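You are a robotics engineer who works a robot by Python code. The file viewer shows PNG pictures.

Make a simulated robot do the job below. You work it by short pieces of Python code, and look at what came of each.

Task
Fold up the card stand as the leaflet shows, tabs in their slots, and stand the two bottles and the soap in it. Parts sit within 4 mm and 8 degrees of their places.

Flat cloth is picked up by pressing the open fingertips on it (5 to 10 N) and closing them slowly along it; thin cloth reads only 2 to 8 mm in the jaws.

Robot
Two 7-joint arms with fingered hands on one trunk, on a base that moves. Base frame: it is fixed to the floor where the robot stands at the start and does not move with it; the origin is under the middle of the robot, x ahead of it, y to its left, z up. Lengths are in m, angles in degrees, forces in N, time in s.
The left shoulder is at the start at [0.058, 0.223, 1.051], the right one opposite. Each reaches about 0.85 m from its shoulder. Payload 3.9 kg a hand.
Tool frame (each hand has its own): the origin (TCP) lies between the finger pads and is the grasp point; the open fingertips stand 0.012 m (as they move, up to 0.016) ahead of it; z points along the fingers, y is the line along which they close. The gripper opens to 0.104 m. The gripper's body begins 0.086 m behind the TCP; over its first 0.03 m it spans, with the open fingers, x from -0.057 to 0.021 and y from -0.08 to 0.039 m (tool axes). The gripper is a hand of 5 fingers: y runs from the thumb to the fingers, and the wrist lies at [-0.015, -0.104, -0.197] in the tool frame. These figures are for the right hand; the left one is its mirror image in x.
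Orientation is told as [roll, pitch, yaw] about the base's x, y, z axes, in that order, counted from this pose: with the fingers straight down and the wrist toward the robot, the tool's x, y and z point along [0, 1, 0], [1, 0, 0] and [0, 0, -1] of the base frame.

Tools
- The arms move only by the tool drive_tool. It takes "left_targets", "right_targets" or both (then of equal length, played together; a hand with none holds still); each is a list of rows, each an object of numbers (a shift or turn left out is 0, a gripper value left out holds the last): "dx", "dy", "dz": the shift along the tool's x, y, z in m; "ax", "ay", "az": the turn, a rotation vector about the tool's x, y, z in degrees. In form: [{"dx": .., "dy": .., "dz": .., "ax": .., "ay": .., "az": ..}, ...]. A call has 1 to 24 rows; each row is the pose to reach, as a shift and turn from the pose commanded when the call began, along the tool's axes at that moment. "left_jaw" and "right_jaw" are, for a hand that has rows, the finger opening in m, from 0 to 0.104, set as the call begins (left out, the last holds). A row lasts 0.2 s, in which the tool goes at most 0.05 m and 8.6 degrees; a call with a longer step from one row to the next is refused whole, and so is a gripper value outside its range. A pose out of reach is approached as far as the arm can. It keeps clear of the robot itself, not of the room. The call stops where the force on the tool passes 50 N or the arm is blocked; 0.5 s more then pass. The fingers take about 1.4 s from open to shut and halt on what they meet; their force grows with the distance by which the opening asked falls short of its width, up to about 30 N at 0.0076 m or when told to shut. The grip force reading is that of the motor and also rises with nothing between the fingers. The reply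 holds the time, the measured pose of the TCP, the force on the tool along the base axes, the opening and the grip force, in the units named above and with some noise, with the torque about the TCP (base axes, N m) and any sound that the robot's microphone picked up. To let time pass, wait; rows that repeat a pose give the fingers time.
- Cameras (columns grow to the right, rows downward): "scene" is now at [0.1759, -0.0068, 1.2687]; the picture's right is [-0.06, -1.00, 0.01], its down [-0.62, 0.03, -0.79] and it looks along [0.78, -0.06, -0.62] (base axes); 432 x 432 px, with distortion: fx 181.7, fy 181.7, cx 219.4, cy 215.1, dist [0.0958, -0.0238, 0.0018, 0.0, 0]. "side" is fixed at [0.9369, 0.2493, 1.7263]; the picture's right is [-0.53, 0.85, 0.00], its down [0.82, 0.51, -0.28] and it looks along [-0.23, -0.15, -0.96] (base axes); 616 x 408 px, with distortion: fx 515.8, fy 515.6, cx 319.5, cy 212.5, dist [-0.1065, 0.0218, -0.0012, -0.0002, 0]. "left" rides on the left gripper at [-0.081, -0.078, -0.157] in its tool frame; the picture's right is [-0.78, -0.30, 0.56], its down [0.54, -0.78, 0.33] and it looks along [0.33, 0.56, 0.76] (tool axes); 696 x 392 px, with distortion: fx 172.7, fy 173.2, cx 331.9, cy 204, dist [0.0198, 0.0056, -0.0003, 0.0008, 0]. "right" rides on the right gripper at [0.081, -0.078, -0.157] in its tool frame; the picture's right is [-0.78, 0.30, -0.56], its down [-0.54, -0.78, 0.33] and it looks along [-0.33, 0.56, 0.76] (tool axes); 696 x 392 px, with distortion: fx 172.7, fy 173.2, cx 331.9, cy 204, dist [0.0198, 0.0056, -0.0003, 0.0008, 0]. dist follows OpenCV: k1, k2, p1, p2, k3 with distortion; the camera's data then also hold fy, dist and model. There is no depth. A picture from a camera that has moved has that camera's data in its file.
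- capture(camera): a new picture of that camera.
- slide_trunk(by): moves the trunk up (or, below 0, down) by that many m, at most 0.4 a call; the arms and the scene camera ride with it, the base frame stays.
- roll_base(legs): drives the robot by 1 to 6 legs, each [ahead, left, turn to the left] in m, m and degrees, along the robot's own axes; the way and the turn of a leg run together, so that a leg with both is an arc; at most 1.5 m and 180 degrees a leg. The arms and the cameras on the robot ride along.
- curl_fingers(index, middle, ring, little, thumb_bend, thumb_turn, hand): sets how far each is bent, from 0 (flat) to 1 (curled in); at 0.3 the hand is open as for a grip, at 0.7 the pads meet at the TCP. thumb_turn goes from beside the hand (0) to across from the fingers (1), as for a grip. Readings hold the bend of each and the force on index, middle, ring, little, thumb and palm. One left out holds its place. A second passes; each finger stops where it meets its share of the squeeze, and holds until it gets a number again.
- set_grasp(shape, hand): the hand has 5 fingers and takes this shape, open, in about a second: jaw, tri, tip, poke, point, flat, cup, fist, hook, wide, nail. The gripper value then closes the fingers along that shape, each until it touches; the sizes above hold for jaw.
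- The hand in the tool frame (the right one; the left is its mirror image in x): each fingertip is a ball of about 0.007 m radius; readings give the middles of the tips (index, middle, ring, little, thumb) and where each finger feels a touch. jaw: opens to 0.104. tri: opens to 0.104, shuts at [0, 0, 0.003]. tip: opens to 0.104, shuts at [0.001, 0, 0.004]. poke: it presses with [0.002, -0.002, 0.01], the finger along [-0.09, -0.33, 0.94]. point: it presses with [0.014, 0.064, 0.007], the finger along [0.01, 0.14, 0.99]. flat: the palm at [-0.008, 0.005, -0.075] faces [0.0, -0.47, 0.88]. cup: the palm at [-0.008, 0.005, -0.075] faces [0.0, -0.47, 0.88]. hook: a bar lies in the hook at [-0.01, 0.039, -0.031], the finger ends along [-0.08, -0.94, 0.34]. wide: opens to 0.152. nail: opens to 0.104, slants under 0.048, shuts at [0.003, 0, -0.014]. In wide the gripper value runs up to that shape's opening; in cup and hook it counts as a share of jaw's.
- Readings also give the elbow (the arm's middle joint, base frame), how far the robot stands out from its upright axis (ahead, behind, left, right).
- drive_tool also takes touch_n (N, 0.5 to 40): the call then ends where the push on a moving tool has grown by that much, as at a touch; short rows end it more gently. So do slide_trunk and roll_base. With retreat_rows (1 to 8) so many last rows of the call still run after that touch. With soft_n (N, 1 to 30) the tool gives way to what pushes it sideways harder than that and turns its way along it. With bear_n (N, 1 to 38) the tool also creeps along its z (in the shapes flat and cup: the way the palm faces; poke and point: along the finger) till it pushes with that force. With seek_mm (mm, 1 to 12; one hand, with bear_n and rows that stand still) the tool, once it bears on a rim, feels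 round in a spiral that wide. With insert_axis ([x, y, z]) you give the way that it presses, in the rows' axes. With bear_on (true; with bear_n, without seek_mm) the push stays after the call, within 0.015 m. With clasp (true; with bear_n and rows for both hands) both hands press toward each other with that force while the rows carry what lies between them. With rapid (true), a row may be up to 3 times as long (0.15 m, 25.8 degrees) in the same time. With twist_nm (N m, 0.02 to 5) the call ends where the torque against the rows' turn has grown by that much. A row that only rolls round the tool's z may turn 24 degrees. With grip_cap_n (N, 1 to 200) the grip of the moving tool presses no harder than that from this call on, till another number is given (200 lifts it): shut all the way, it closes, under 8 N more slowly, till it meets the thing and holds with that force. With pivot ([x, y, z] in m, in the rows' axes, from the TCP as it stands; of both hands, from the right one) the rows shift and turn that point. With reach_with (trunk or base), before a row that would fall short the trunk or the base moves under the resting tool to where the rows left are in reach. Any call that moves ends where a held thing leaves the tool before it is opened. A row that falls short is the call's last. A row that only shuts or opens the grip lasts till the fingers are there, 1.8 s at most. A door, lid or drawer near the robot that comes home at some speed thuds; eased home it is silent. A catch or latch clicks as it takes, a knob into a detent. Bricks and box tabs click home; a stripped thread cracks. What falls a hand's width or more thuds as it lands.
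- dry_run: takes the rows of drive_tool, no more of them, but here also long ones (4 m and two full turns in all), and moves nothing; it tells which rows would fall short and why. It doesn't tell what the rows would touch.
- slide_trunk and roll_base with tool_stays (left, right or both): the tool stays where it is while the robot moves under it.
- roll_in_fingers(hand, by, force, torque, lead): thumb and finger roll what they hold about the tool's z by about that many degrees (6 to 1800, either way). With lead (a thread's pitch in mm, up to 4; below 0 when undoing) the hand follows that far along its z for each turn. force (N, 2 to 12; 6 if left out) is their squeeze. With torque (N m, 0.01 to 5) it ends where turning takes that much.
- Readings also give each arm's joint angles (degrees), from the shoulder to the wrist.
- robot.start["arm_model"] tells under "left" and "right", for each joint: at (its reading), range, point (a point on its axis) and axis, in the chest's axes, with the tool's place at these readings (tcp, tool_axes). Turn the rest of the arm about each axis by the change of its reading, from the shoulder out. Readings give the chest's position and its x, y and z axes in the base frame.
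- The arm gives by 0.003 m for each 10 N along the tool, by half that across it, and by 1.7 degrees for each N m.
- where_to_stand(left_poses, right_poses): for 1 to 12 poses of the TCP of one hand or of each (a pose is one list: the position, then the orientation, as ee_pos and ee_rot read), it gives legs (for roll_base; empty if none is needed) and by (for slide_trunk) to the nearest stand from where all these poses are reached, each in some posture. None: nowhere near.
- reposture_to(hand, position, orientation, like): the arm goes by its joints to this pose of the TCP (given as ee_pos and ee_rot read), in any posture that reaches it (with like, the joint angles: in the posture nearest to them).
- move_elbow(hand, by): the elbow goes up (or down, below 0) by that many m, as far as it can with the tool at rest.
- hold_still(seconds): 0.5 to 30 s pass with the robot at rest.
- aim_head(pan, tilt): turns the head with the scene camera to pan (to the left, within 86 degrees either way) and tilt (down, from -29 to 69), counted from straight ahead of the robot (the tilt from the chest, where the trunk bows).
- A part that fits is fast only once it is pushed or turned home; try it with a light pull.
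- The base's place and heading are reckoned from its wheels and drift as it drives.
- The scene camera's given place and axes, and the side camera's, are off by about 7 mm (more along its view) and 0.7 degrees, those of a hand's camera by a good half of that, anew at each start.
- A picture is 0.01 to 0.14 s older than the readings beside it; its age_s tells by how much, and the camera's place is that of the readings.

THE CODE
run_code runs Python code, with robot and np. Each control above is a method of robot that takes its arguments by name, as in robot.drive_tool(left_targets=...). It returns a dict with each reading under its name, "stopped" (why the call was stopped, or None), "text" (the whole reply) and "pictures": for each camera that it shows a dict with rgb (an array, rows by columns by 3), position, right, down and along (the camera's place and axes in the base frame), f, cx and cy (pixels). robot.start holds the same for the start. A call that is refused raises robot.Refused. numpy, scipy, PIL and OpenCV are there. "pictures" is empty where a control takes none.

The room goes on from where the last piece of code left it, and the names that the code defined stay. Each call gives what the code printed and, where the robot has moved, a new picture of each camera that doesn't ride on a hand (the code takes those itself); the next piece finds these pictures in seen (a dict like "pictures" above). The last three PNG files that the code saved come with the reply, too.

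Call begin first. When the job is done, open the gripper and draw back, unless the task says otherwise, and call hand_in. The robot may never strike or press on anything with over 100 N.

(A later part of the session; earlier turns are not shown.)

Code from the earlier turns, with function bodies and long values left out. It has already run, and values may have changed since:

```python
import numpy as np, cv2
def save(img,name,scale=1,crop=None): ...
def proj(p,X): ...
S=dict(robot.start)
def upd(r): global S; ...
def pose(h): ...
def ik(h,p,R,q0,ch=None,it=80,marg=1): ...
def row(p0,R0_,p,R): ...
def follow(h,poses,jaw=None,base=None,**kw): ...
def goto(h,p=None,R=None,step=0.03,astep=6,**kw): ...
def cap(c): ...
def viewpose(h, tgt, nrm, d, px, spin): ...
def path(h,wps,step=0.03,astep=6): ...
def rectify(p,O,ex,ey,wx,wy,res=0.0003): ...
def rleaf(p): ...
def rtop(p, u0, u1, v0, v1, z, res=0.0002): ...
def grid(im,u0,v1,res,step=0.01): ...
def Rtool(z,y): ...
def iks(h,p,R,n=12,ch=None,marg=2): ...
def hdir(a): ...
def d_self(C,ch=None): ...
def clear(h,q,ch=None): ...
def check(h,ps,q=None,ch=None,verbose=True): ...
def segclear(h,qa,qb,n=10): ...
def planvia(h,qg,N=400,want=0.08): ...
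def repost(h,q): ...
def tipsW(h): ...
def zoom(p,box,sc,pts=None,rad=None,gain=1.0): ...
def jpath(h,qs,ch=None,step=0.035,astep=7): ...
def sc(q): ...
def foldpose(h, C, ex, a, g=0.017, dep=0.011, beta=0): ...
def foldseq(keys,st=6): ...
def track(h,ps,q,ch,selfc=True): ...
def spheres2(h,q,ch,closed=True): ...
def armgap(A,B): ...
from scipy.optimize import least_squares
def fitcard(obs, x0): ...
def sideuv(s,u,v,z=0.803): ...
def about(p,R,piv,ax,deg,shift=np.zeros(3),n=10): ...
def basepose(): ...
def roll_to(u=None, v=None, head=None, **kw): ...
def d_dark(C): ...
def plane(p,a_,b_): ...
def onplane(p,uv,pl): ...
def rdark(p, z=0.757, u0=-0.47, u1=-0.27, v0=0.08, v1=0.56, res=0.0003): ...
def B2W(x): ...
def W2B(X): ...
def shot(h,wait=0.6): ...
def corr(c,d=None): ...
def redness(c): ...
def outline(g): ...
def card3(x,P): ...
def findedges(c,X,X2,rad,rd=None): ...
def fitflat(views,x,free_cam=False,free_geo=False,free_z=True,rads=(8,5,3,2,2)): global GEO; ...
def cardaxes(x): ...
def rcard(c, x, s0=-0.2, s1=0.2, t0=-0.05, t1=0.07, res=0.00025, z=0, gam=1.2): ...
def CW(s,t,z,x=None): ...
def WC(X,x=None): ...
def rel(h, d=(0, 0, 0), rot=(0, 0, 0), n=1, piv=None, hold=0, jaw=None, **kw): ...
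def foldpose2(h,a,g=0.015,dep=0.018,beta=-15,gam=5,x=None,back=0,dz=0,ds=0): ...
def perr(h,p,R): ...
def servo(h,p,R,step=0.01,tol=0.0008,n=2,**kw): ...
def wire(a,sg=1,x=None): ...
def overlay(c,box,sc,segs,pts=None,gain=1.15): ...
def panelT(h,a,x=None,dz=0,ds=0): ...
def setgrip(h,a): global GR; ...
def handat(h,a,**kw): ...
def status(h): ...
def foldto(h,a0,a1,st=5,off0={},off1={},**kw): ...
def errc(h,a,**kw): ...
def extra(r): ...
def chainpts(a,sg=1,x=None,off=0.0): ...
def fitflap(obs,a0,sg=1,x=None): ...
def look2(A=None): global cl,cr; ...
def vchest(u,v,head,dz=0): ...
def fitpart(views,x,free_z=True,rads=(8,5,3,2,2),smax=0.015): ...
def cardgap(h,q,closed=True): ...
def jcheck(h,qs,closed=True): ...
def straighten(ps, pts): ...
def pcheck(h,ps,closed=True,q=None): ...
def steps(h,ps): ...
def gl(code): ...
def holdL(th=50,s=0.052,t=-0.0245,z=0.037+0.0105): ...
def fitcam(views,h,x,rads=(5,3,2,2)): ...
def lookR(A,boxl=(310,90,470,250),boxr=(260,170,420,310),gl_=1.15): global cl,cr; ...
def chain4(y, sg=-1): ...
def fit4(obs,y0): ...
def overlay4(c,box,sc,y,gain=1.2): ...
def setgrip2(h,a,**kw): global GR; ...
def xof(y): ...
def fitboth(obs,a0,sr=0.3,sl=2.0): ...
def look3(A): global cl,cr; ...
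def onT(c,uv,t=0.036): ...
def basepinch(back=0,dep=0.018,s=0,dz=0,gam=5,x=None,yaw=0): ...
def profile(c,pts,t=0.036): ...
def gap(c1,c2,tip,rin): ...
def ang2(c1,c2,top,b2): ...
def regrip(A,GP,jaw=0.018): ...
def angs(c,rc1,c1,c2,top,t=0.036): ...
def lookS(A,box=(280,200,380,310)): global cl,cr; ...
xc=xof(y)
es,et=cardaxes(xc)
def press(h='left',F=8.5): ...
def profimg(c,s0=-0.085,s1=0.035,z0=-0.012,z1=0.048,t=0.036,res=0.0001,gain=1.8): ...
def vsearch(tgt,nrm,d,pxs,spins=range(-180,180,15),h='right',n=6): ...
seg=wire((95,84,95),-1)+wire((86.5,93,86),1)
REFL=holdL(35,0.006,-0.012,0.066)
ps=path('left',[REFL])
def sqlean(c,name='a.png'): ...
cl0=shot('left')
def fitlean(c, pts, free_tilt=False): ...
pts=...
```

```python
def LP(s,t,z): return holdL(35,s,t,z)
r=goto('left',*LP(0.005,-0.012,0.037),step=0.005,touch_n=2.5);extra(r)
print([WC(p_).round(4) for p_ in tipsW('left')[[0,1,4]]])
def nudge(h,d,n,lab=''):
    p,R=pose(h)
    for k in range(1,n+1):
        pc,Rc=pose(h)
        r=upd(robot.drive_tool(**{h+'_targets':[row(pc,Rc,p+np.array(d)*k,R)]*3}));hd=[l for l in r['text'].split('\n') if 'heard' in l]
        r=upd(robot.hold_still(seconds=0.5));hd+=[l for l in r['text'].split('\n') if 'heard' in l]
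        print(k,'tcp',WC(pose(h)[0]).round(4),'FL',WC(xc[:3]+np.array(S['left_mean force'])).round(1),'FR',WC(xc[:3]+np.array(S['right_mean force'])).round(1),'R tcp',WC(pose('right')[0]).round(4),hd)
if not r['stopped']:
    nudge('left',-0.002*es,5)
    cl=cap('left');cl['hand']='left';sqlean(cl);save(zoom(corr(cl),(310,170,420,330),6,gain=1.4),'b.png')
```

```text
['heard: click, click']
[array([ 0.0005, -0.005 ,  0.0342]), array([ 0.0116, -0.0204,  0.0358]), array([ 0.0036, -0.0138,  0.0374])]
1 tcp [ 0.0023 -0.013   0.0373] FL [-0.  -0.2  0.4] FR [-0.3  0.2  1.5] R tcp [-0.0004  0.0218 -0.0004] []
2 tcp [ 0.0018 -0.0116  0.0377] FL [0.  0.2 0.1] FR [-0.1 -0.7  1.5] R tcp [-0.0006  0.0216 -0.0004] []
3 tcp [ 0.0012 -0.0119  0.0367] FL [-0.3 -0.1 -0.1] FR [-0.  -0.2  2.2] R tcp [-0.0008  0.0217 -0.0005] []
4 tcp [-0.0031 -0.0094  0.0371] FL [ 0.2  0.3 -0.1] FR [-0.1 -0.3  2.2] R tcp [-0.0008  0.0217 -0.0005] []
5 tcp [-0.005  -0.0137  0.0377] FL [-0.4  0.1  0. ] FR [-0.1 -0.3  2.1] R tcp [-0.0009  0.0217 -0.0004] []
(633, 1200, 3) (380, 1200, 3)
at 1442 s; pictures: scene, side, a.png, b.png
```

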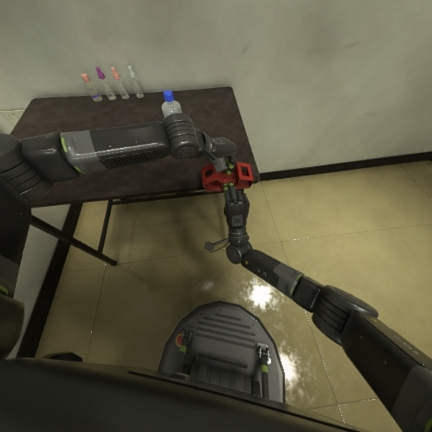

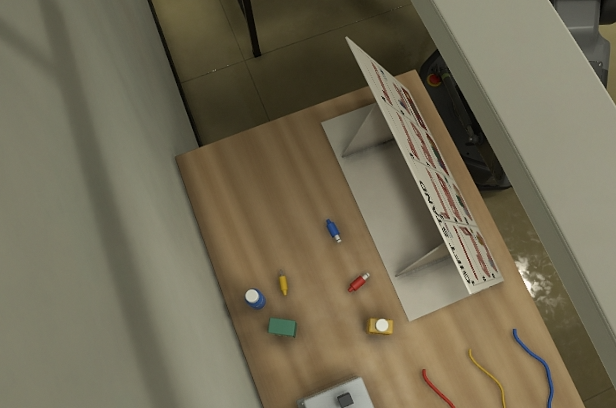

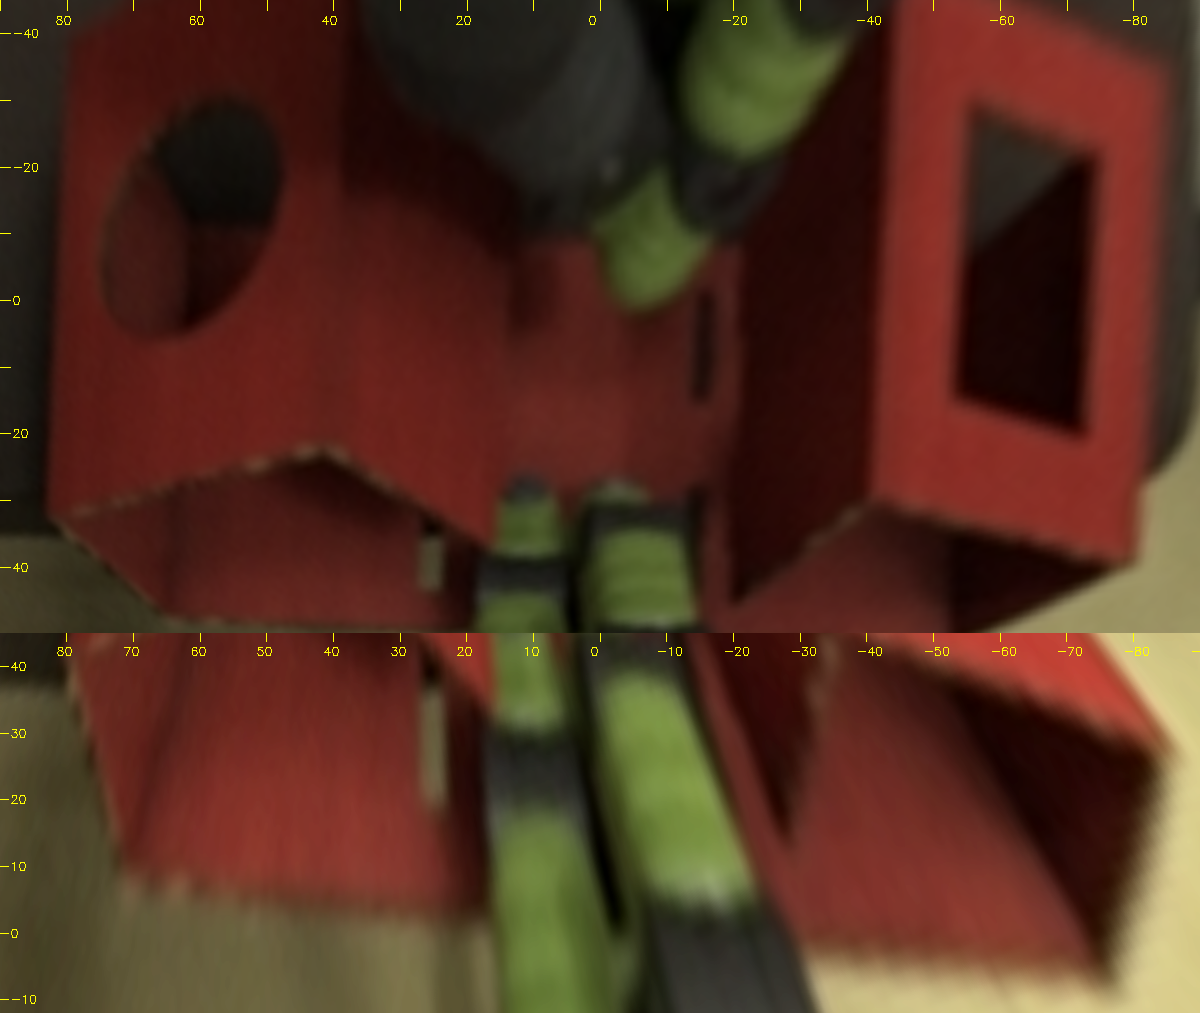

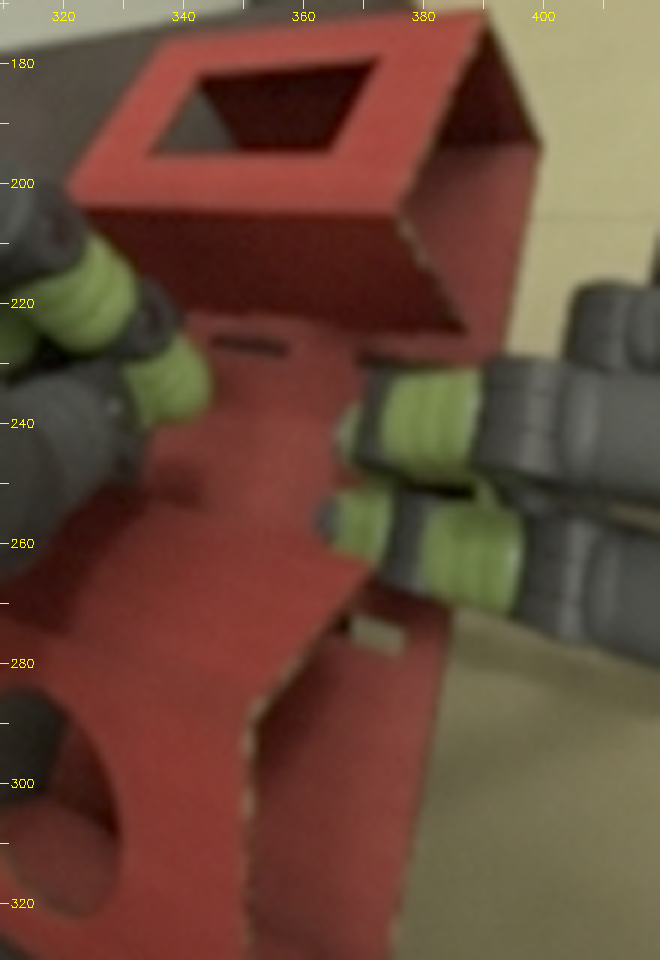

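```python
ims=[]
for k in range(3):
    cr=shot('right',1.0);cl=cap('left');cl['hand']='left';status('right')
    ims.append(np.hstack([zoom(corr(cr),(250,130,400,280),3,gain=1.8),zoom(corr(cl),(290,170,440,320),3,gain=1.3)]))
save(np.vstack(ims),'a.png');save(profimg(cr,-0.04,0.105,-0.012,0.065,res=0.000125,gain=2),'b.png');print(S['text'])
```

```text
right t 1445.0 UV [-0.3455  0.339   0.7582] rot [177.5, -85.1, 55.3] F [-1.5, -0.4, 1.5] w 0.0002 ff 22.0 [10.1, 9.9, 0.1, 0.0, 18.0, 0.0] q [39.8, 5.2, -75.7, 60.3, -116.2, -75.1, 141.2] elb [0.0637 0.5123 0.7698] stop None
 tips [[0.0057, 0.0043, 0.0039], [-0.0098, 0.0052, 0.0036], [-0.002, -0.0065, 0.0017]] meanF [-0.1 -0.1  2.1] holder [ 0.1 -0.2 -0. ] []
right t 1446.5 UV [-0.3455  0.339   0.7582] rot [177.5, -85.1, 55.3] F [-0.5, 0.5, 2.2] w 0.0002 ff 21.7 [10.1, 9.9, 0.1, 0.1, 17.9, 0.0] q [39.8, 5.2, -75.7, 60.3, -116.2, -75.1, 141.2] elb [0.0637 0.5123 0.7698] stop None
 tips [[0.0057, 0.0043, 0.0039], [-0.0098, 0.0052, 0.0036], [-0.002, -0.0065, 0.0017]] meanF [-0.2 -0.5  2.1] holder [-0.2  0.2 -0.1] []
right t 1447.8 UV [-0.3455  0.3391  0.7584] rot [177.3, -85.0, 55.4] F [-0.1, 0.4, 2.0] w 0.0002 ff 22.5 [11.1, 9.3, 0.0, 0.2, 18.2, 0.1] q [39.8, 5.2, -75.6, 60.3, -116.2, -75.1, 141.2] elb [0.0637 0.5123 0.7698] stop None
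 tips [[0.0073, 0.0045, 0.0044], [-0.0098, 0.0036, 0.004], [-0.002, -0.0065, 0.0017]] meanF [-0.5 -0.3  1.9] holder [-0.1 -0.3 -0. ] []
clock: 1447.8
left_ee_pos: [-0.5014, -0.1092, 0.7964]
left_ee_rot: [0.3, -8.0, 177.8]
left_wrist_force: [-0.2, -0.2, 0.6]
left_mean force: [-0.26, -0.24, -0.03]
left_wrist_torque: [0.01, 0.02, -0.01]
left_grip_width: 0.0001
left_finger_force: 15.2
left_shape: tri
left_bend: [0.71, 0.72, 1.0, 1.0, 0.71, 1.0]
left_finger forces: [0.0, 0.0, 0.1, 0.0, 0.1, 0.0]
left_fingertips: [[-0.0087, 0.0001, 0.0033], [0.0103, 0.0001, 0.0018], [0.0261, -0.0046, -0.0663], [0.037, -0.0062, -0.0692], [0.0003, 0.0031, 0.0005]]
left_joint angles: [88.8, 39.4, -88.2, 99.0, 58.0, -46.2, 32.8]
left_elbow: [-0.0881, -0.2352, 1.0017]
right_ee_pos: [-0.4768, -0.0835, 0.7584]
right_ee_rot: [177.3, -85.0, 55.4]
right_wrist_force: [-0.1, 0.4, 2.0]
right_mean force: [-0.58, 0.05, 1.87]
right_wrist_torque: [-0.03, 0.02, -0.01]
right_grip_width: 0.0002
right_finger_force: 22.5
right_shape: tri
right_bend: [0.7, 0.71, 1.0, 1.0, 0.7, 1.0]
right_finger forces: [11.1, 9.3, 0.0, 0.2, 18.2, 0.1]
right_fingertips: [[0.0073, 0.0045, 0.0044], [-0.0098, 0.0036, 0.004], [-0.0253, -0.0036, -0.066], [-0.0365, -0.0054, -0.0696], [-0.002, -0.0065, 0.0017]]
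right_touch: [[0.0075, -0.001, 0.0036], [-0.0098, -0.0001, 0.0039], -, -, [-0.0017, -0.002, 0.0023]]
right_joint angles: [39.8, 5.2, -75.6, 60.3, -116.2, -75.1, 141.2]
right_elbow: [-0.3795, 0.35, 0.7698]
trunk travel left (down, up): [-0.175, 0.217]
robot x, y, heading: [-0.0625, 0.2867, -145.3]
stands out: [0.632, 0.424, 0.483, 0.308]
chest position: [-0.078, 0.2734, 1.0561]
chest axes: [[-0.8116, -0.5595, -0.1683], [0.5677, -0.8232, -0.0009], [-0.1381, -0.0962, 0.9857]]
head pan, tilt: [10.0, 50.0]
at 1448 s; pictures: scene, side, a.png, b.png
```

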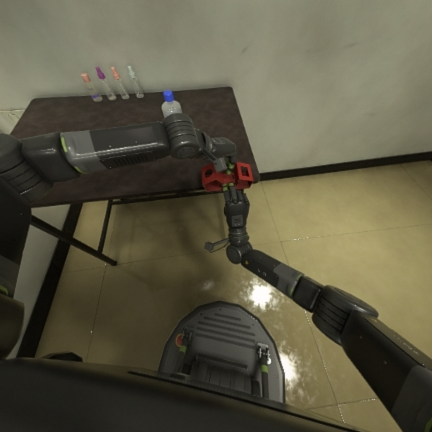

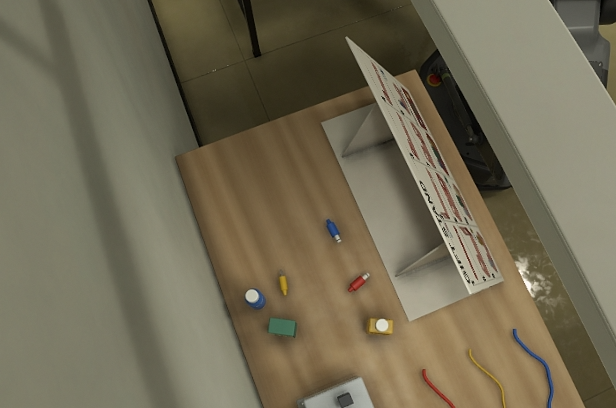

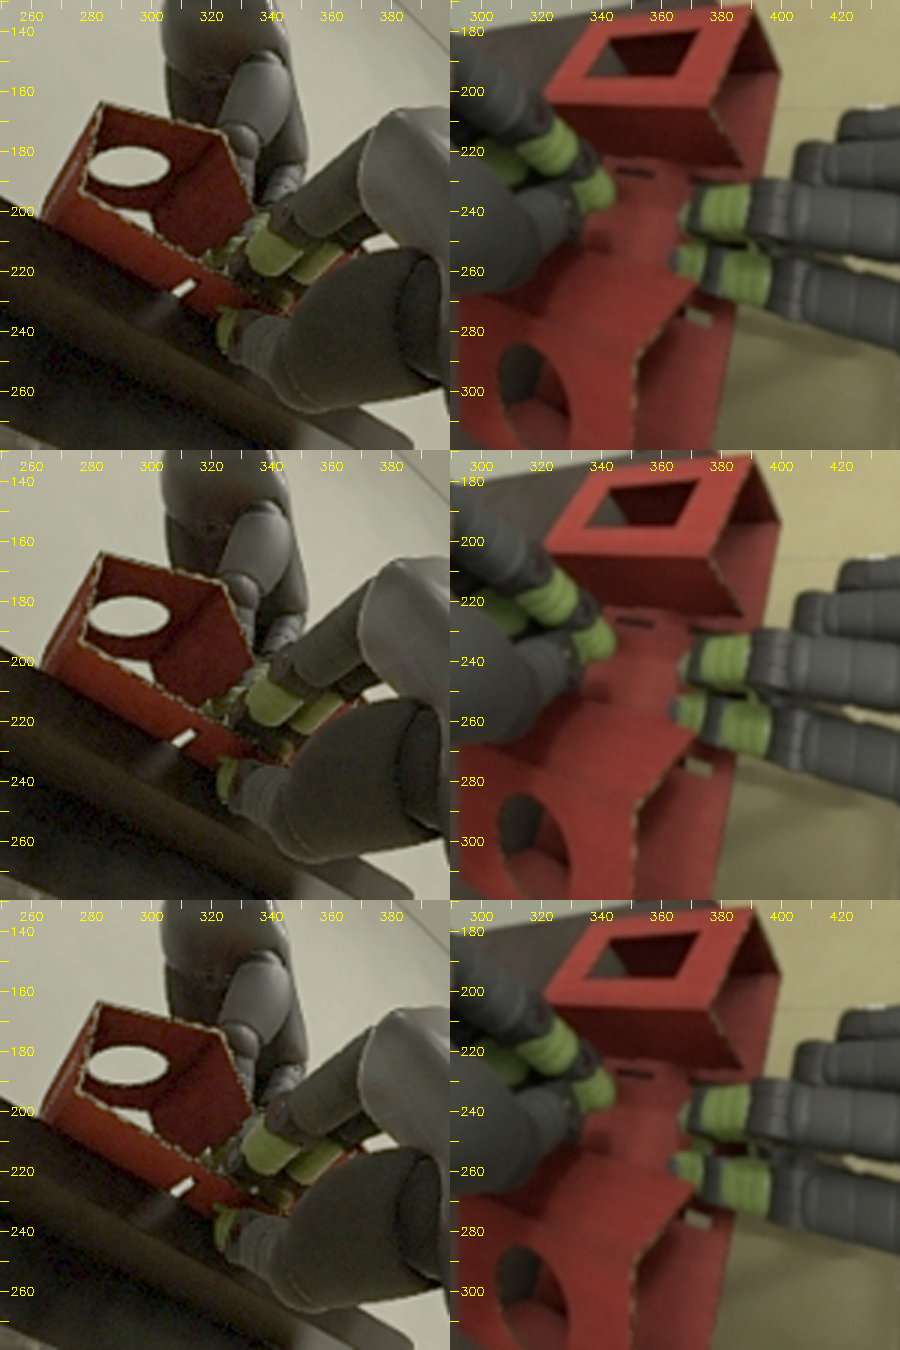

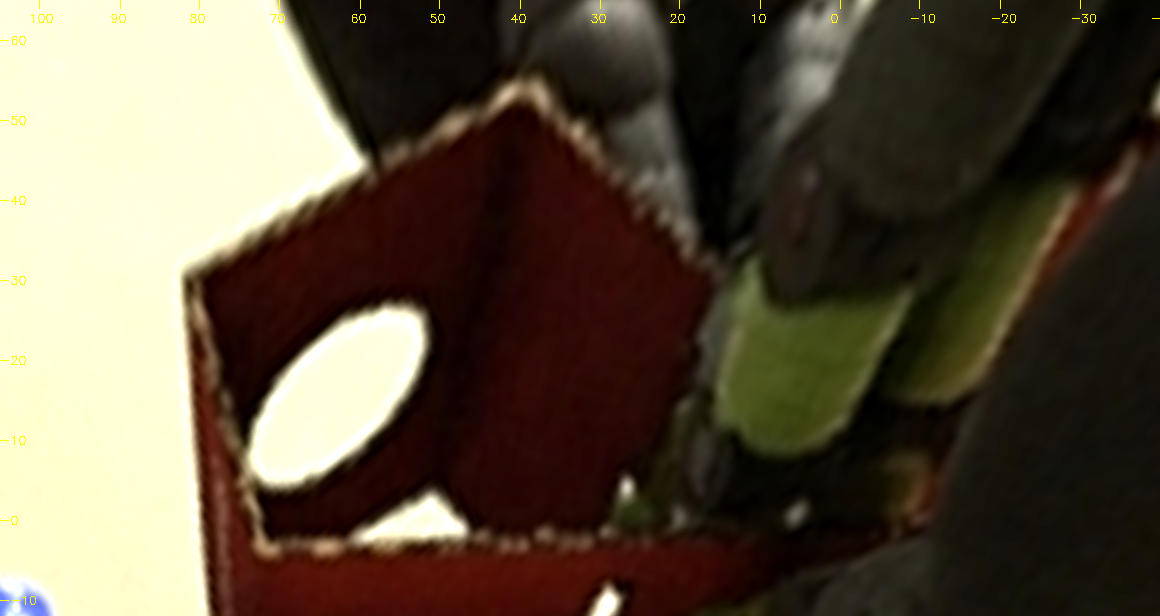

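```python
def fit2(obs,aR,aS,sr=0.3,sl=2.0):
    def res(y):
        x=xof(y);x[2]+=y[13];P={-1:[chainpts(y[3:6],-1,x,o_) for o_ in(0,0.001)],1:[chainpts(y[6:9],1,x,o_) for o_ in(0,0.001)]}
        out=[]
        for c_,sg,k,uv,o_ in obs:
            d=y[9:11] if c_['hand']=='right' else y[11:13];out.append(proj(corr(c_),P[sg][o_][k])[0]+d-uv)
        return np.concatenate(out+[y[9:11]/sr*0.7,y[11:13]/sl*0.7,[y[13]/0.002*0.7],(y[3:9]-np.r_[aS,aR])/100])
    o=least_squares(res,np.r_[0,0,0,aS,aR,0,0,0,0.,0],x_scale=[.001,.001,1]+[1]*10+[.001]);y=o.x
    print('pose',y[:3].round(4),'dz',y[13].round(4),'square',y[3:6].round(1),'round',y[6:9].round(1),'px',y[9:13].round(1));print(o.fun[:2*len(obs)].round(1));return y
save(zoom(corr(cl),(310,160,410,240),10,gain=1.4),'a.png');save(zoom(corr(cr),(255,150,375,250),9,gain=2),'b.png');save(zoom(corr(cl),(270,240,400,370),8,gain=1.6),'c.png')
```

```text
at 1448 s; pictures: a.png, b.png, c.png
```

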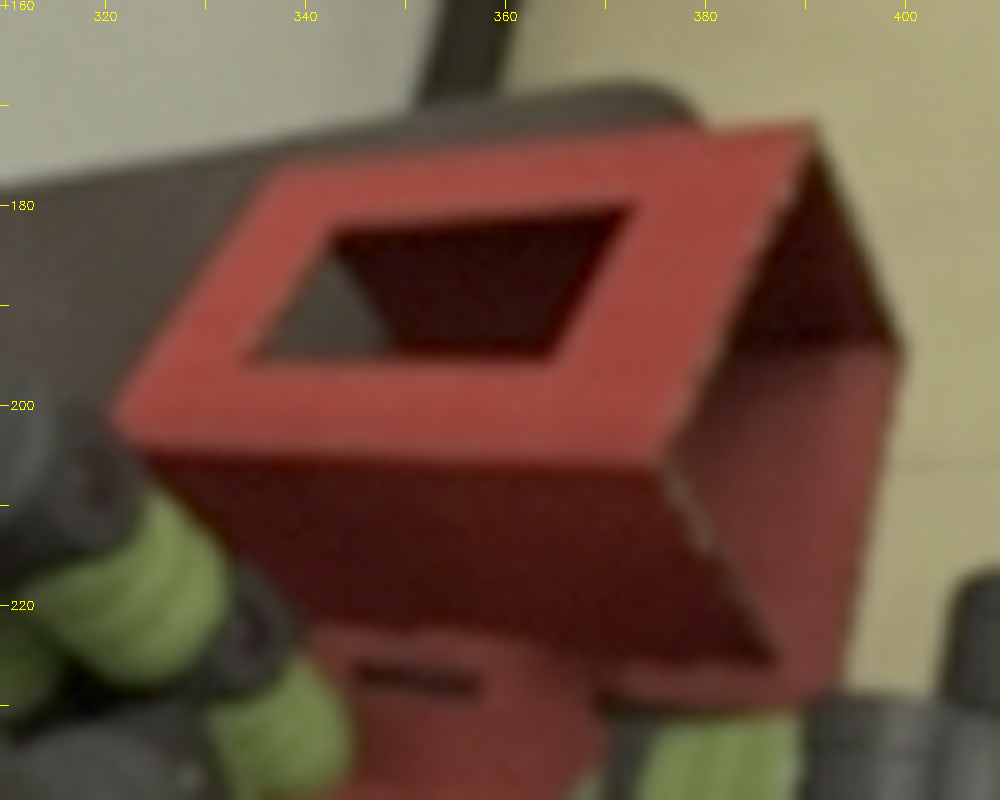

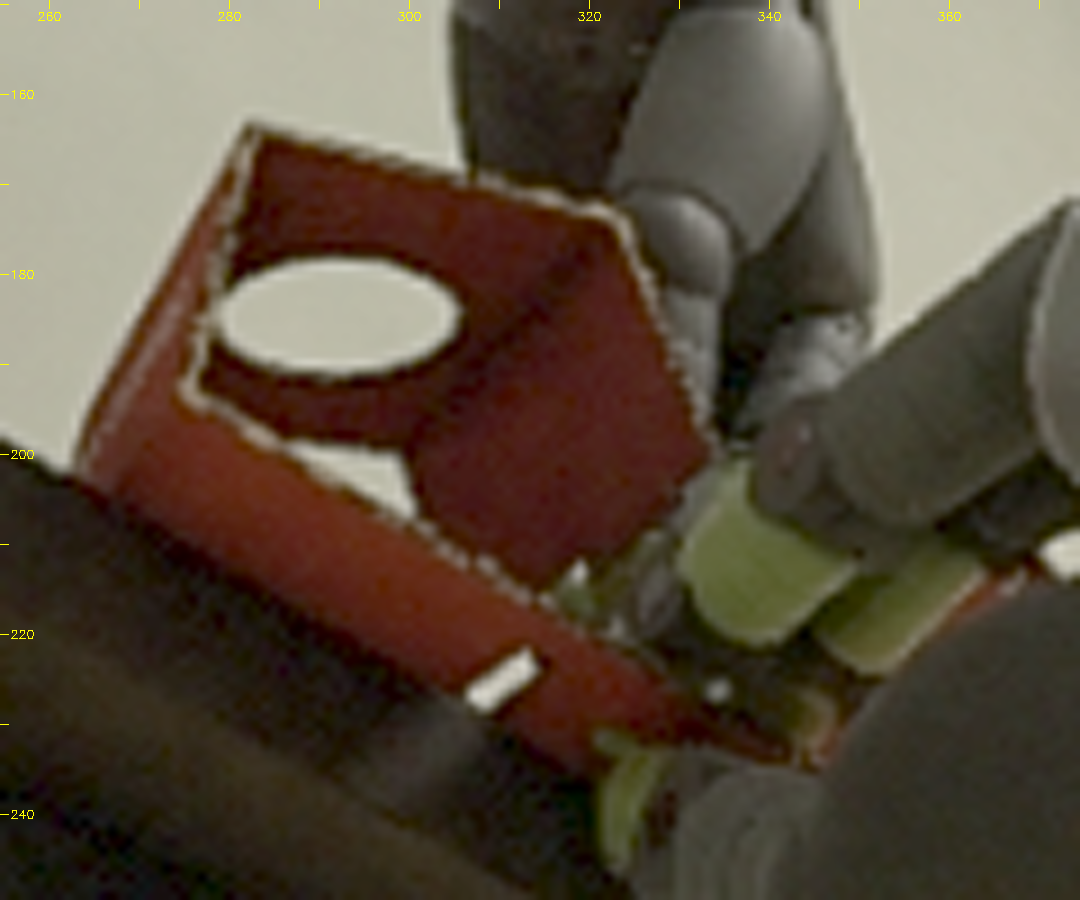

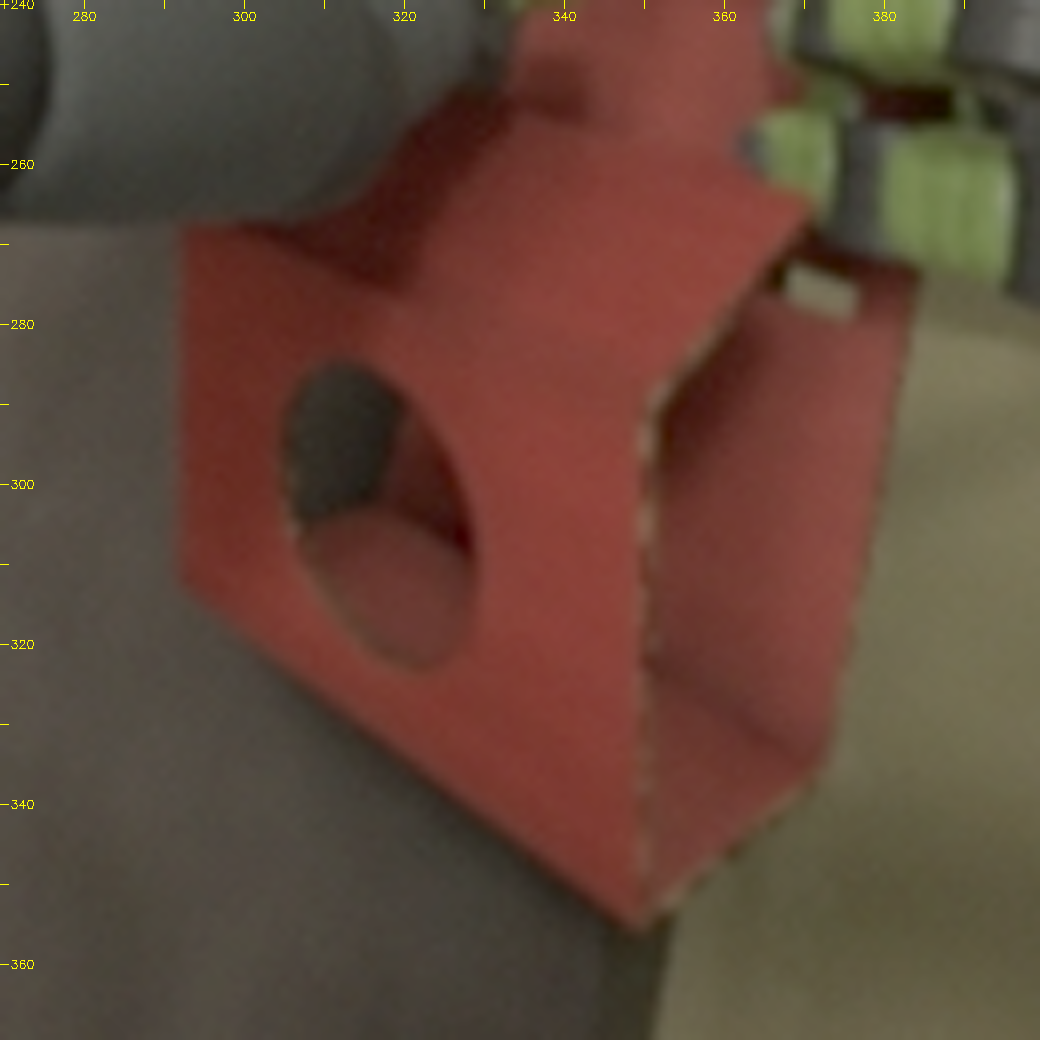

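```python
obs=[(cl,-1,(0,1),(399.7,194.3),0),(cl,-1,(1,1),(390.8,171.3),1),(cl,-1,(1,-1),(336.3,176.7),1),(cl,-1,(2,1),(375.3,206),1),(cl,-1,(2,-1),(319.8,202),1),(cl,-1,(3,1),(387.5,225.7),0),
(cl,1,(0,1),(373,335.5),0),(cl,1,(1,1),(349.7,356),1),(cl,1,(1,-1),(292,312),1),(cl,1,(2,1),(350,290),1),(cl,1,(2,-1),(292.3,267.7),1),(cl,1,(3,1),(371,265.5),0),
(cr,1,(0,1),(275.3,192.7),0),(cr,1,(1,1),(282.3,163),1),(cr,1,(2,1),(324,172.5),1),(cr,1,(3,1),(333.7,199.5),0),(cr,1,(2,-1),(299.7,199.7),0)]
y=fit2(obs,(74,77,72),(78,77,88))
```

```text
pose [-0.0017  0.002  -2.9738] dz -0.0006 square [75.3 86.7 95.4] round [74.2 77.7 75.5] px [ 0.2  0.1 -3.1  0.5]
[ 0.   0.9  0.3 -0.4  1.5  0.1 -0.2 -0.8 -0.7  1.7 -0.   0.  -0.3 -0.2  0.5 -0.4  0.2  1.1 -0.5  0.1 -0.9 -2.3  0.5  0.1  0.7 -0.  -0.6 -0.7 -0.3 -0.1  0.4
  0.1 -1.2  0.4]
at 1448 s; pictures: none, as the robot has not moved
```

```python
xc=xof(y);es,et=cardaxes(xc);aS,aR=y[3:6].copy(),y[6:9].copy()
REFL=holdL(35,0.0,-0.012,0.085)
r=rel('left',(0,0,0.03),n=4);extra(r);r=goto('left',*REFL,step=0.012);extra(r)
def both(aS,aR,name='a.png',bl=(300,170,430,340),br=(255,145,385,255),wait=0.6):
    global cr,cl
    cr=shot('right',wait);cl=cap('left');cl['hand']='left';seg=wire(aS,-1)+wire(aR,1)
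    a=overlay(cl,np.array(bl),5,seg,gain=1.3);b=overlay(cr,np.array(br),5,seg,gain=1.9)
    H=max(a.shape[0],b.shape[0]);pad=lambda m:np.vstack([m,np.zeros((H-m.shape[0],m.shape[1],3),np.uint8)])
    save(np.hstack([pad(a),pad(b)]),name)
    print('t',S['clock'],'FL',WC(xc[:3]+np.array(S['left_mean force'])).round(2),'FR',WC(xc[:3]+np.array(S['right_mean force'])).round(2),'R tcp',WC(pose('right')[0]).round(4),[l for l in S['text'].split('\n') if 'heard' in l])
both(aS,aR,'a.png')
r=rel('right',(0,0,0.004),n=3,hold=2);extra(r);both(aS,aR,'b.png',wait=3)
```

```text
[]
[]
t 1452.9 FL [ 0.12  0.26 -0.39] FR [-0.42  0.16  2.09] R tcp [-0.0001  0.0197 -0.0004] []
[]
t 1458.0 FL [-0.11  0.02  0.02] FR [-0.01  0.06 -0.07] R tcp [0.0007 0.0197 0.0024] []
at 1458 s; pictures: scene, side, a.png, b.png
```

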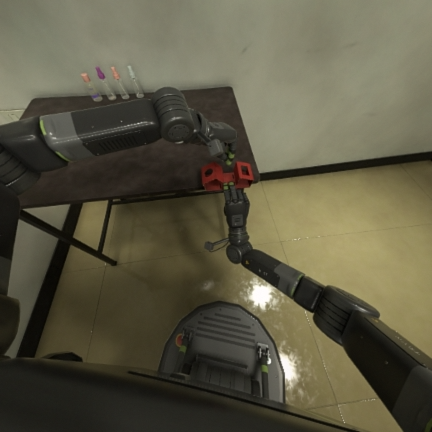

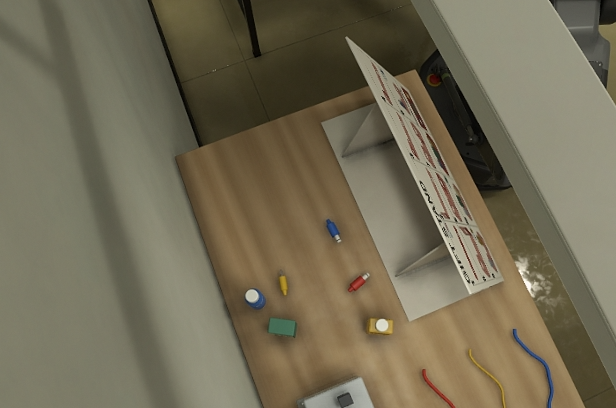

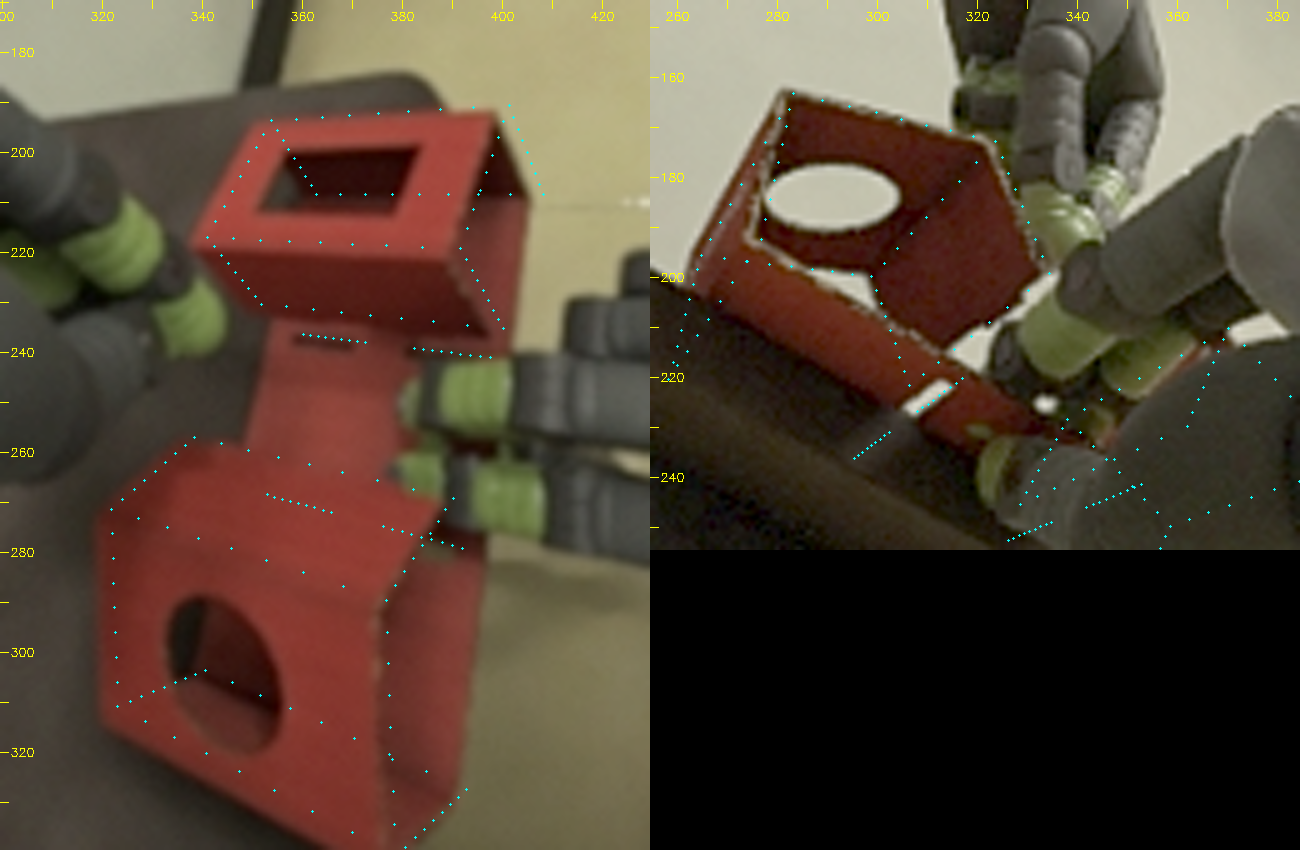

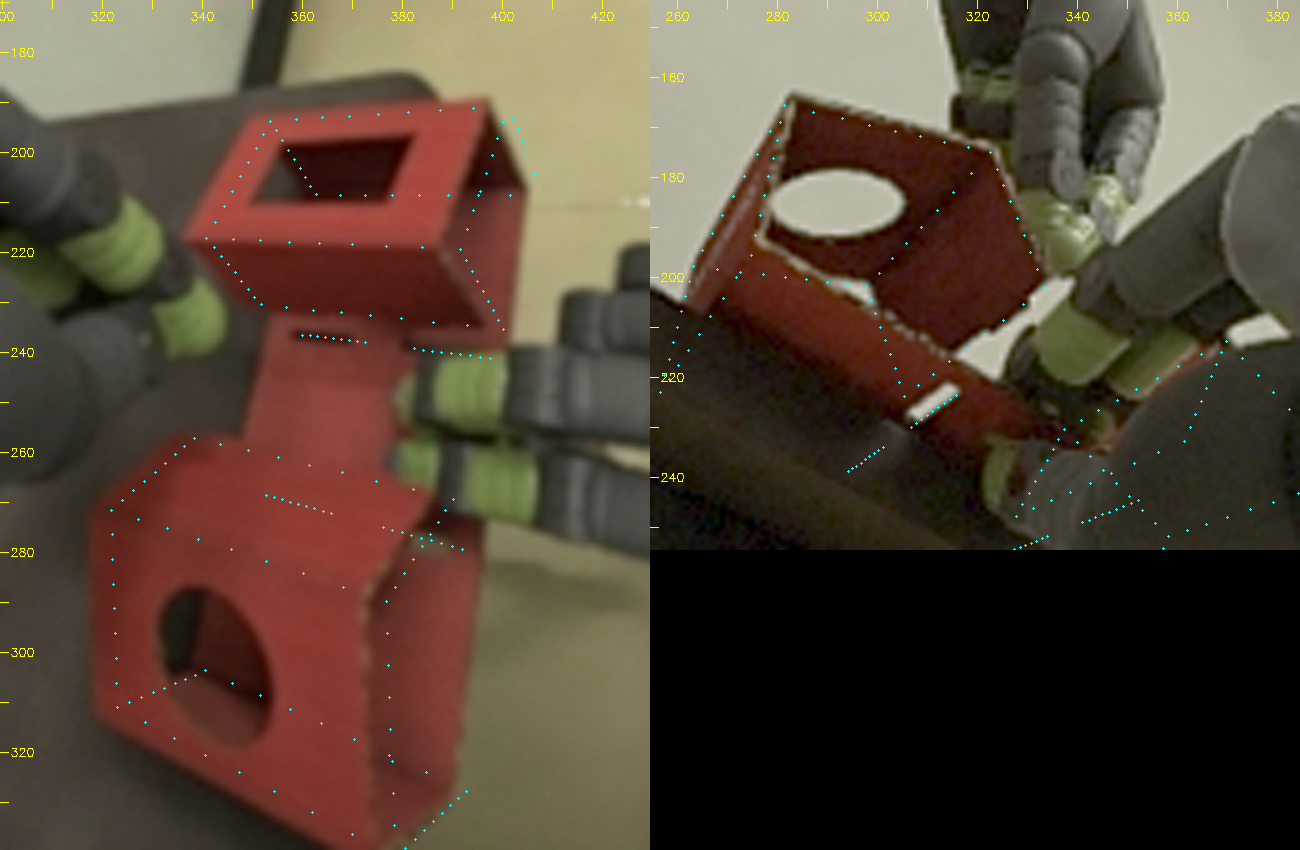

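```python
ql=np.array(S['left_joint angles']);B_=spheres2('right',S['right_joint angles'],None)
for th in(35,60,90,110):
  for s_ in(-0.10,-0.08):
    p,R=holdL(th,s_,0.0,0.036);q,e=ik('left',p,R,ql,None,marg=0)
    tp=np.array(S['left_fingertips'])@R.T+p
    print(th,s_,round(e,4),q.round(),np.round(clear('left',q),3),round(armgap(spheres2('left',q,None),B_),3),[WC(t_).round(3).tolist() for t_ in tp])
```

```text
35 -0.1 0.0 [ 89.  24. -89.  89.  56. -48.  36.] [0.387 0.347 0.694 0.028 0.212] 0.052 [[-0.105, 0.007, 0.033], [-0.094, -0.009, 0.034], [-0.074, -0.013, 0.101], [-0.066, -0.021, 0.104], [-0.102, -0.002, 0.036]]
35 -0.08 0.0 [ 89.  27. -88.  92.  56. -48.  35.] [0.387 0.347 0.674 0.027 0.219] 0.042 [[-0.085, 0.007, 0.033], [-0.074, -0.009, 0.034], [-0.054, -0.013, 0.101], [-0.046, -0.021, 0.104], [-0.082, -0.002, 0.036]]
60 -0.1 0.0 [ 88.  18. -88.  92.  38. -68.  68.] [0.387 0.347 0.698 0.034 0.2  ] 0.052 [[-0.108, 0.004, 0.033], [-0.091, -0.005, 0.034], [-0.071, -0.001, 0.101], [-0.06, -0.005, 0.104], [-0.101, -0.003, 0.036]]
60 -0.08 0.0002 [ 88.  22. -88.  95.  38. -68.  68.] [0.387 0.347 0.698 0.034 0.208] 0.04 [[-0.088, 0.004, 0.033], [-0.071, -0.005, 0.034], [-0.051, -0.001, 0.101], [-0.04, -0.005, 0.104], [-0.081, -0.003, 0.036]]
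90 -0.1 0.0001 [ 87.   7. -87.  85.  32. -92.  91.] [0.387 0.347 0.698 0.034 0.176] 0.059 [[-0.109, -0.001, 0.033], [-0.09, -0.0, 0.034], [-0.074, 0.014, 0.101], [-0.063, 0.016, 0.104], [-0.1, -0.003, 0.036]]
90 -0.08 0.0001 [ 87.  11. -87.  89.  32. -92.  92.] [0.387 0.347 0.698 0.034 0.184] 0.045 [[-0.089, -0.001, 0.033], [-0.07, -0.0, 0.034], [-0.054, 0.014, 0.101], [-0.043, 0.016, 0.104], [-0.08, -0.003, 0.036]]
110 -0.1 0.0002 [  86.   -1.  -85.   73.   32. -104.  103.] [0.387 0.347 0.698 0.034 0.157] 0.063 [[-0.108, -0.003, 0.033], [-0.09, 0.003, 0.034], [-0.08, 0.022, 0.101], [-0.071, 0.027, 0.104], [-0.099, -0.003, 0.036]]
110 -0.08 0.0002 [  86.    3.  -85.   78.   32. -105.  103.] [0.387 0.347 0.698 0.034 0.165] 0.052 [[-0.088, -0.003, 0.033], [-0.07, 0.003, 0.034], [-0.06, 0.022, 0.101], [-0.051, 0.027, 0.104], [-0.079, -0.003, 0.036]]
at 1458 s; pictures: none, as the robot has not moved
```

```python
def nudge(h,d,n,w=1.5,pics=None):
    p,R=pose(h);out=[]
    for k in range(1,n+1):
        pc,Rc=pose(h)
        r=upd(robot.drive_tool(**{h+'_targets':[row(pc,Rc,p+np.array(d)*k,R)]*2}));hd=[l for l in r['text'].split('\n') if 'heard' in l]
        r=upd(robot.hold_still(seconds=w));hd+=[l for l in r['text'].split('\n') if 'heard' in l]
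        print(k,'tcp',WC(pose(h)[0]).round(4),'FL',WC(xc[:3]+np.array(S['left_mean force'])).round(2),'FR',WC(xc[:3]+np.array(S['right_mean force'])).round(2),hd)
        if pics:
            c=cap(pics[0]);out.append(zoom(corr(c),pics[1],pics[2],gain=1.4))
    return out
def sheet(ims,n,name='a.png'):
    ims=list(ims)
    while len(ims)%n:ims.append(ims[0]*0)
    save(np.vstack([np.hstack(ims[i:i+n]) for i in range(0,len(ims),n)]),name)
ps=path('left',[holdL(50,-0.104,0.005,0.09),holdL(50,-0.104,0.005,0.055)]);Q=pcheck('left',ps)
r=follow('left',ps);r=goto('left',*holdL(50,-0.104,0.005,0.036),step=0.005,touch_n=2);extra(r)
both(aS,aR,'b.png',bl=(290,190,430,380),wait=2)
print([WC(p_).round(4) for p_ in tipsW('left')[[0,1,4]]])
```

```text
left 6 err 0.0 marg 43.7 clear [0.387 0.347 0.625 0.054 0.205] card 0.043 arm 0.055 q [ 91.  21. -88.  93.  45. -61.  57.]
[]
t 1465.4 FL [ 0.06 -0.08 -0.03] FR [ 0.07 -0.06  0.13] R tcp [0.0002 0.0199 0.0025] []
[array([-0.1107,  0.0086,  0.0344]), array([-0.096 , -0.0035,  0.0358]), array([-0.1055,  0.0008,  0.0375])]
at 1466 s; pictures: scene, side, b.png
```

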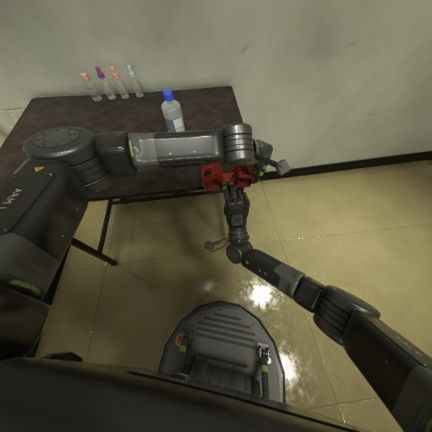

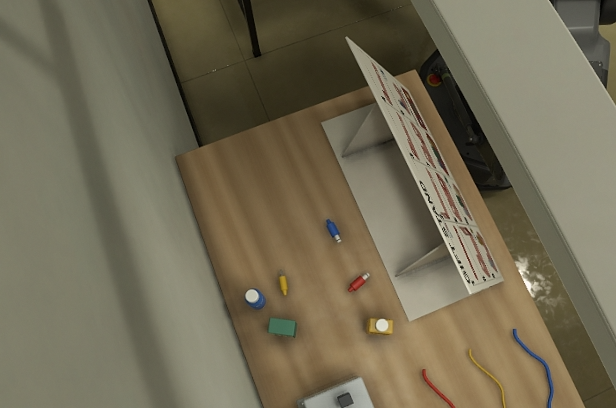

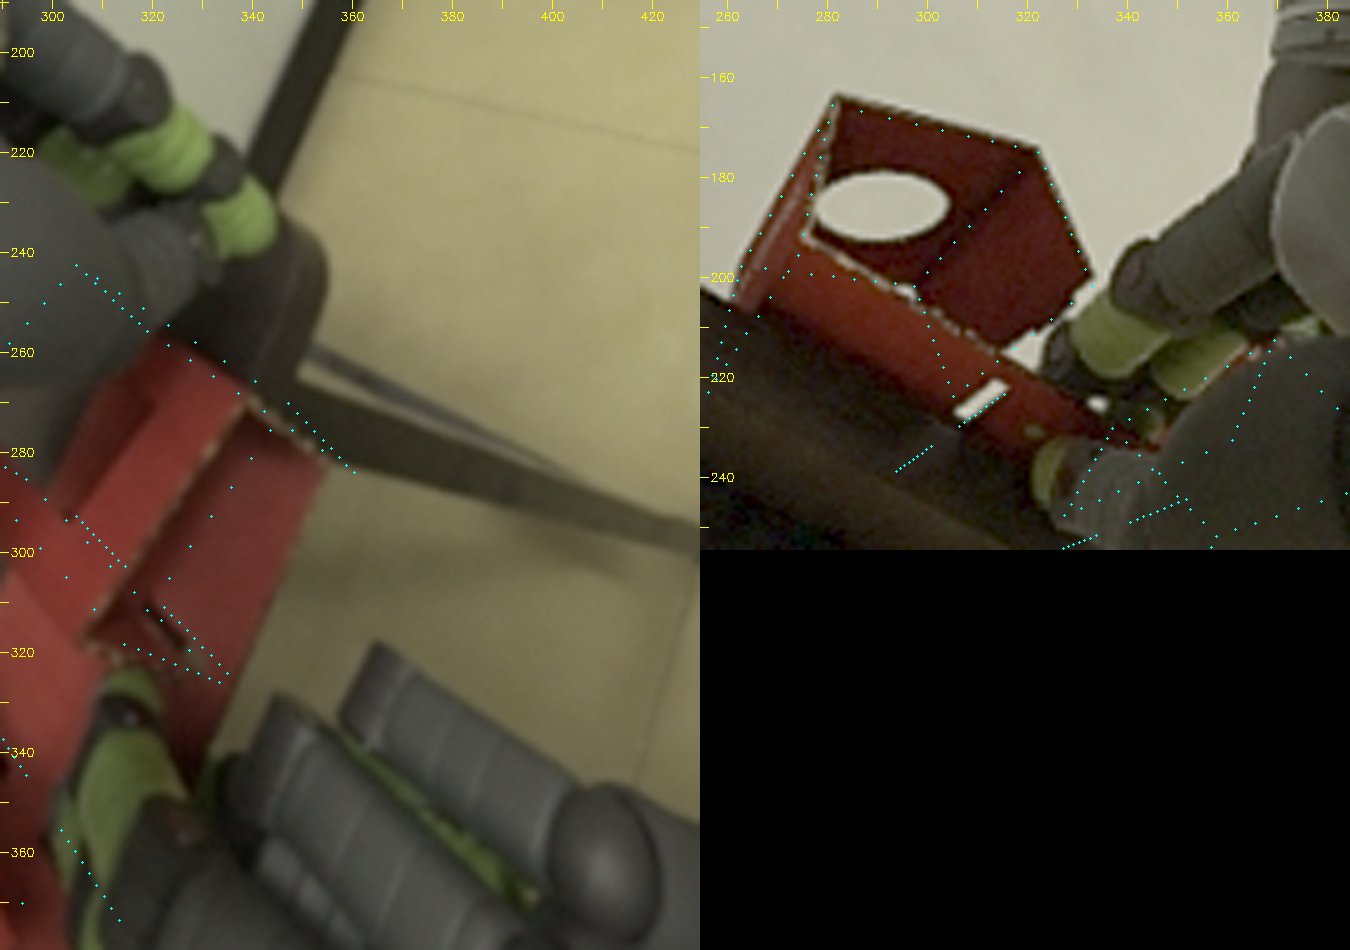

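```python
ims=nudge('left',0.002*es,8,w=2,pics=('left',(280,225,380,345),3));sheet(ims,4)
```

```text
1 tcp [-0.1005  0.0044  0.039 ] FL [ 0.13  0.07 -0.04] FR [ 0.02 -0.32  0.36] []
2 tcp [-0.0994  0.0021  0.0368] FL [-0.08  0.11 -0.05] FR [0.06 0.14 0.18] []
3 tcp [-0.0975  0.0033  0.0372] FL [ 0.18 -0.07 -0.22] FR [-0.22 -0.09  0.94] []
4 tcp [-0.0977  0.0041  0.0384] FL [-0.07  0.06 -0.14] FR [ 0.27 -0.06 -0.1 ] []
5 tcp [-0.092   0.0048  0.037 ] FL [-0.1   0.29  0.27] FR [ 0.05 -0.14 -0.25] []
6 tcp [-0.0916  0.0026  0.0379] FL [-0.08 -0.06 -0.05] FR [-0.32 -0.06  1.16] []
7 tcp [-0.0893  0.0038  0.0367] FL [-0.33  0.04 -0.15] FR [ 0.    0.03 -0.11] []
8 tcp [-0.0888  0.0031  0.0392] FL [-2.4  -0.6   0.27] FR [ 2.43  0.24 -0.39] ['heard: click, click']
at 1492 s; pictures: scene, side, a.png
```

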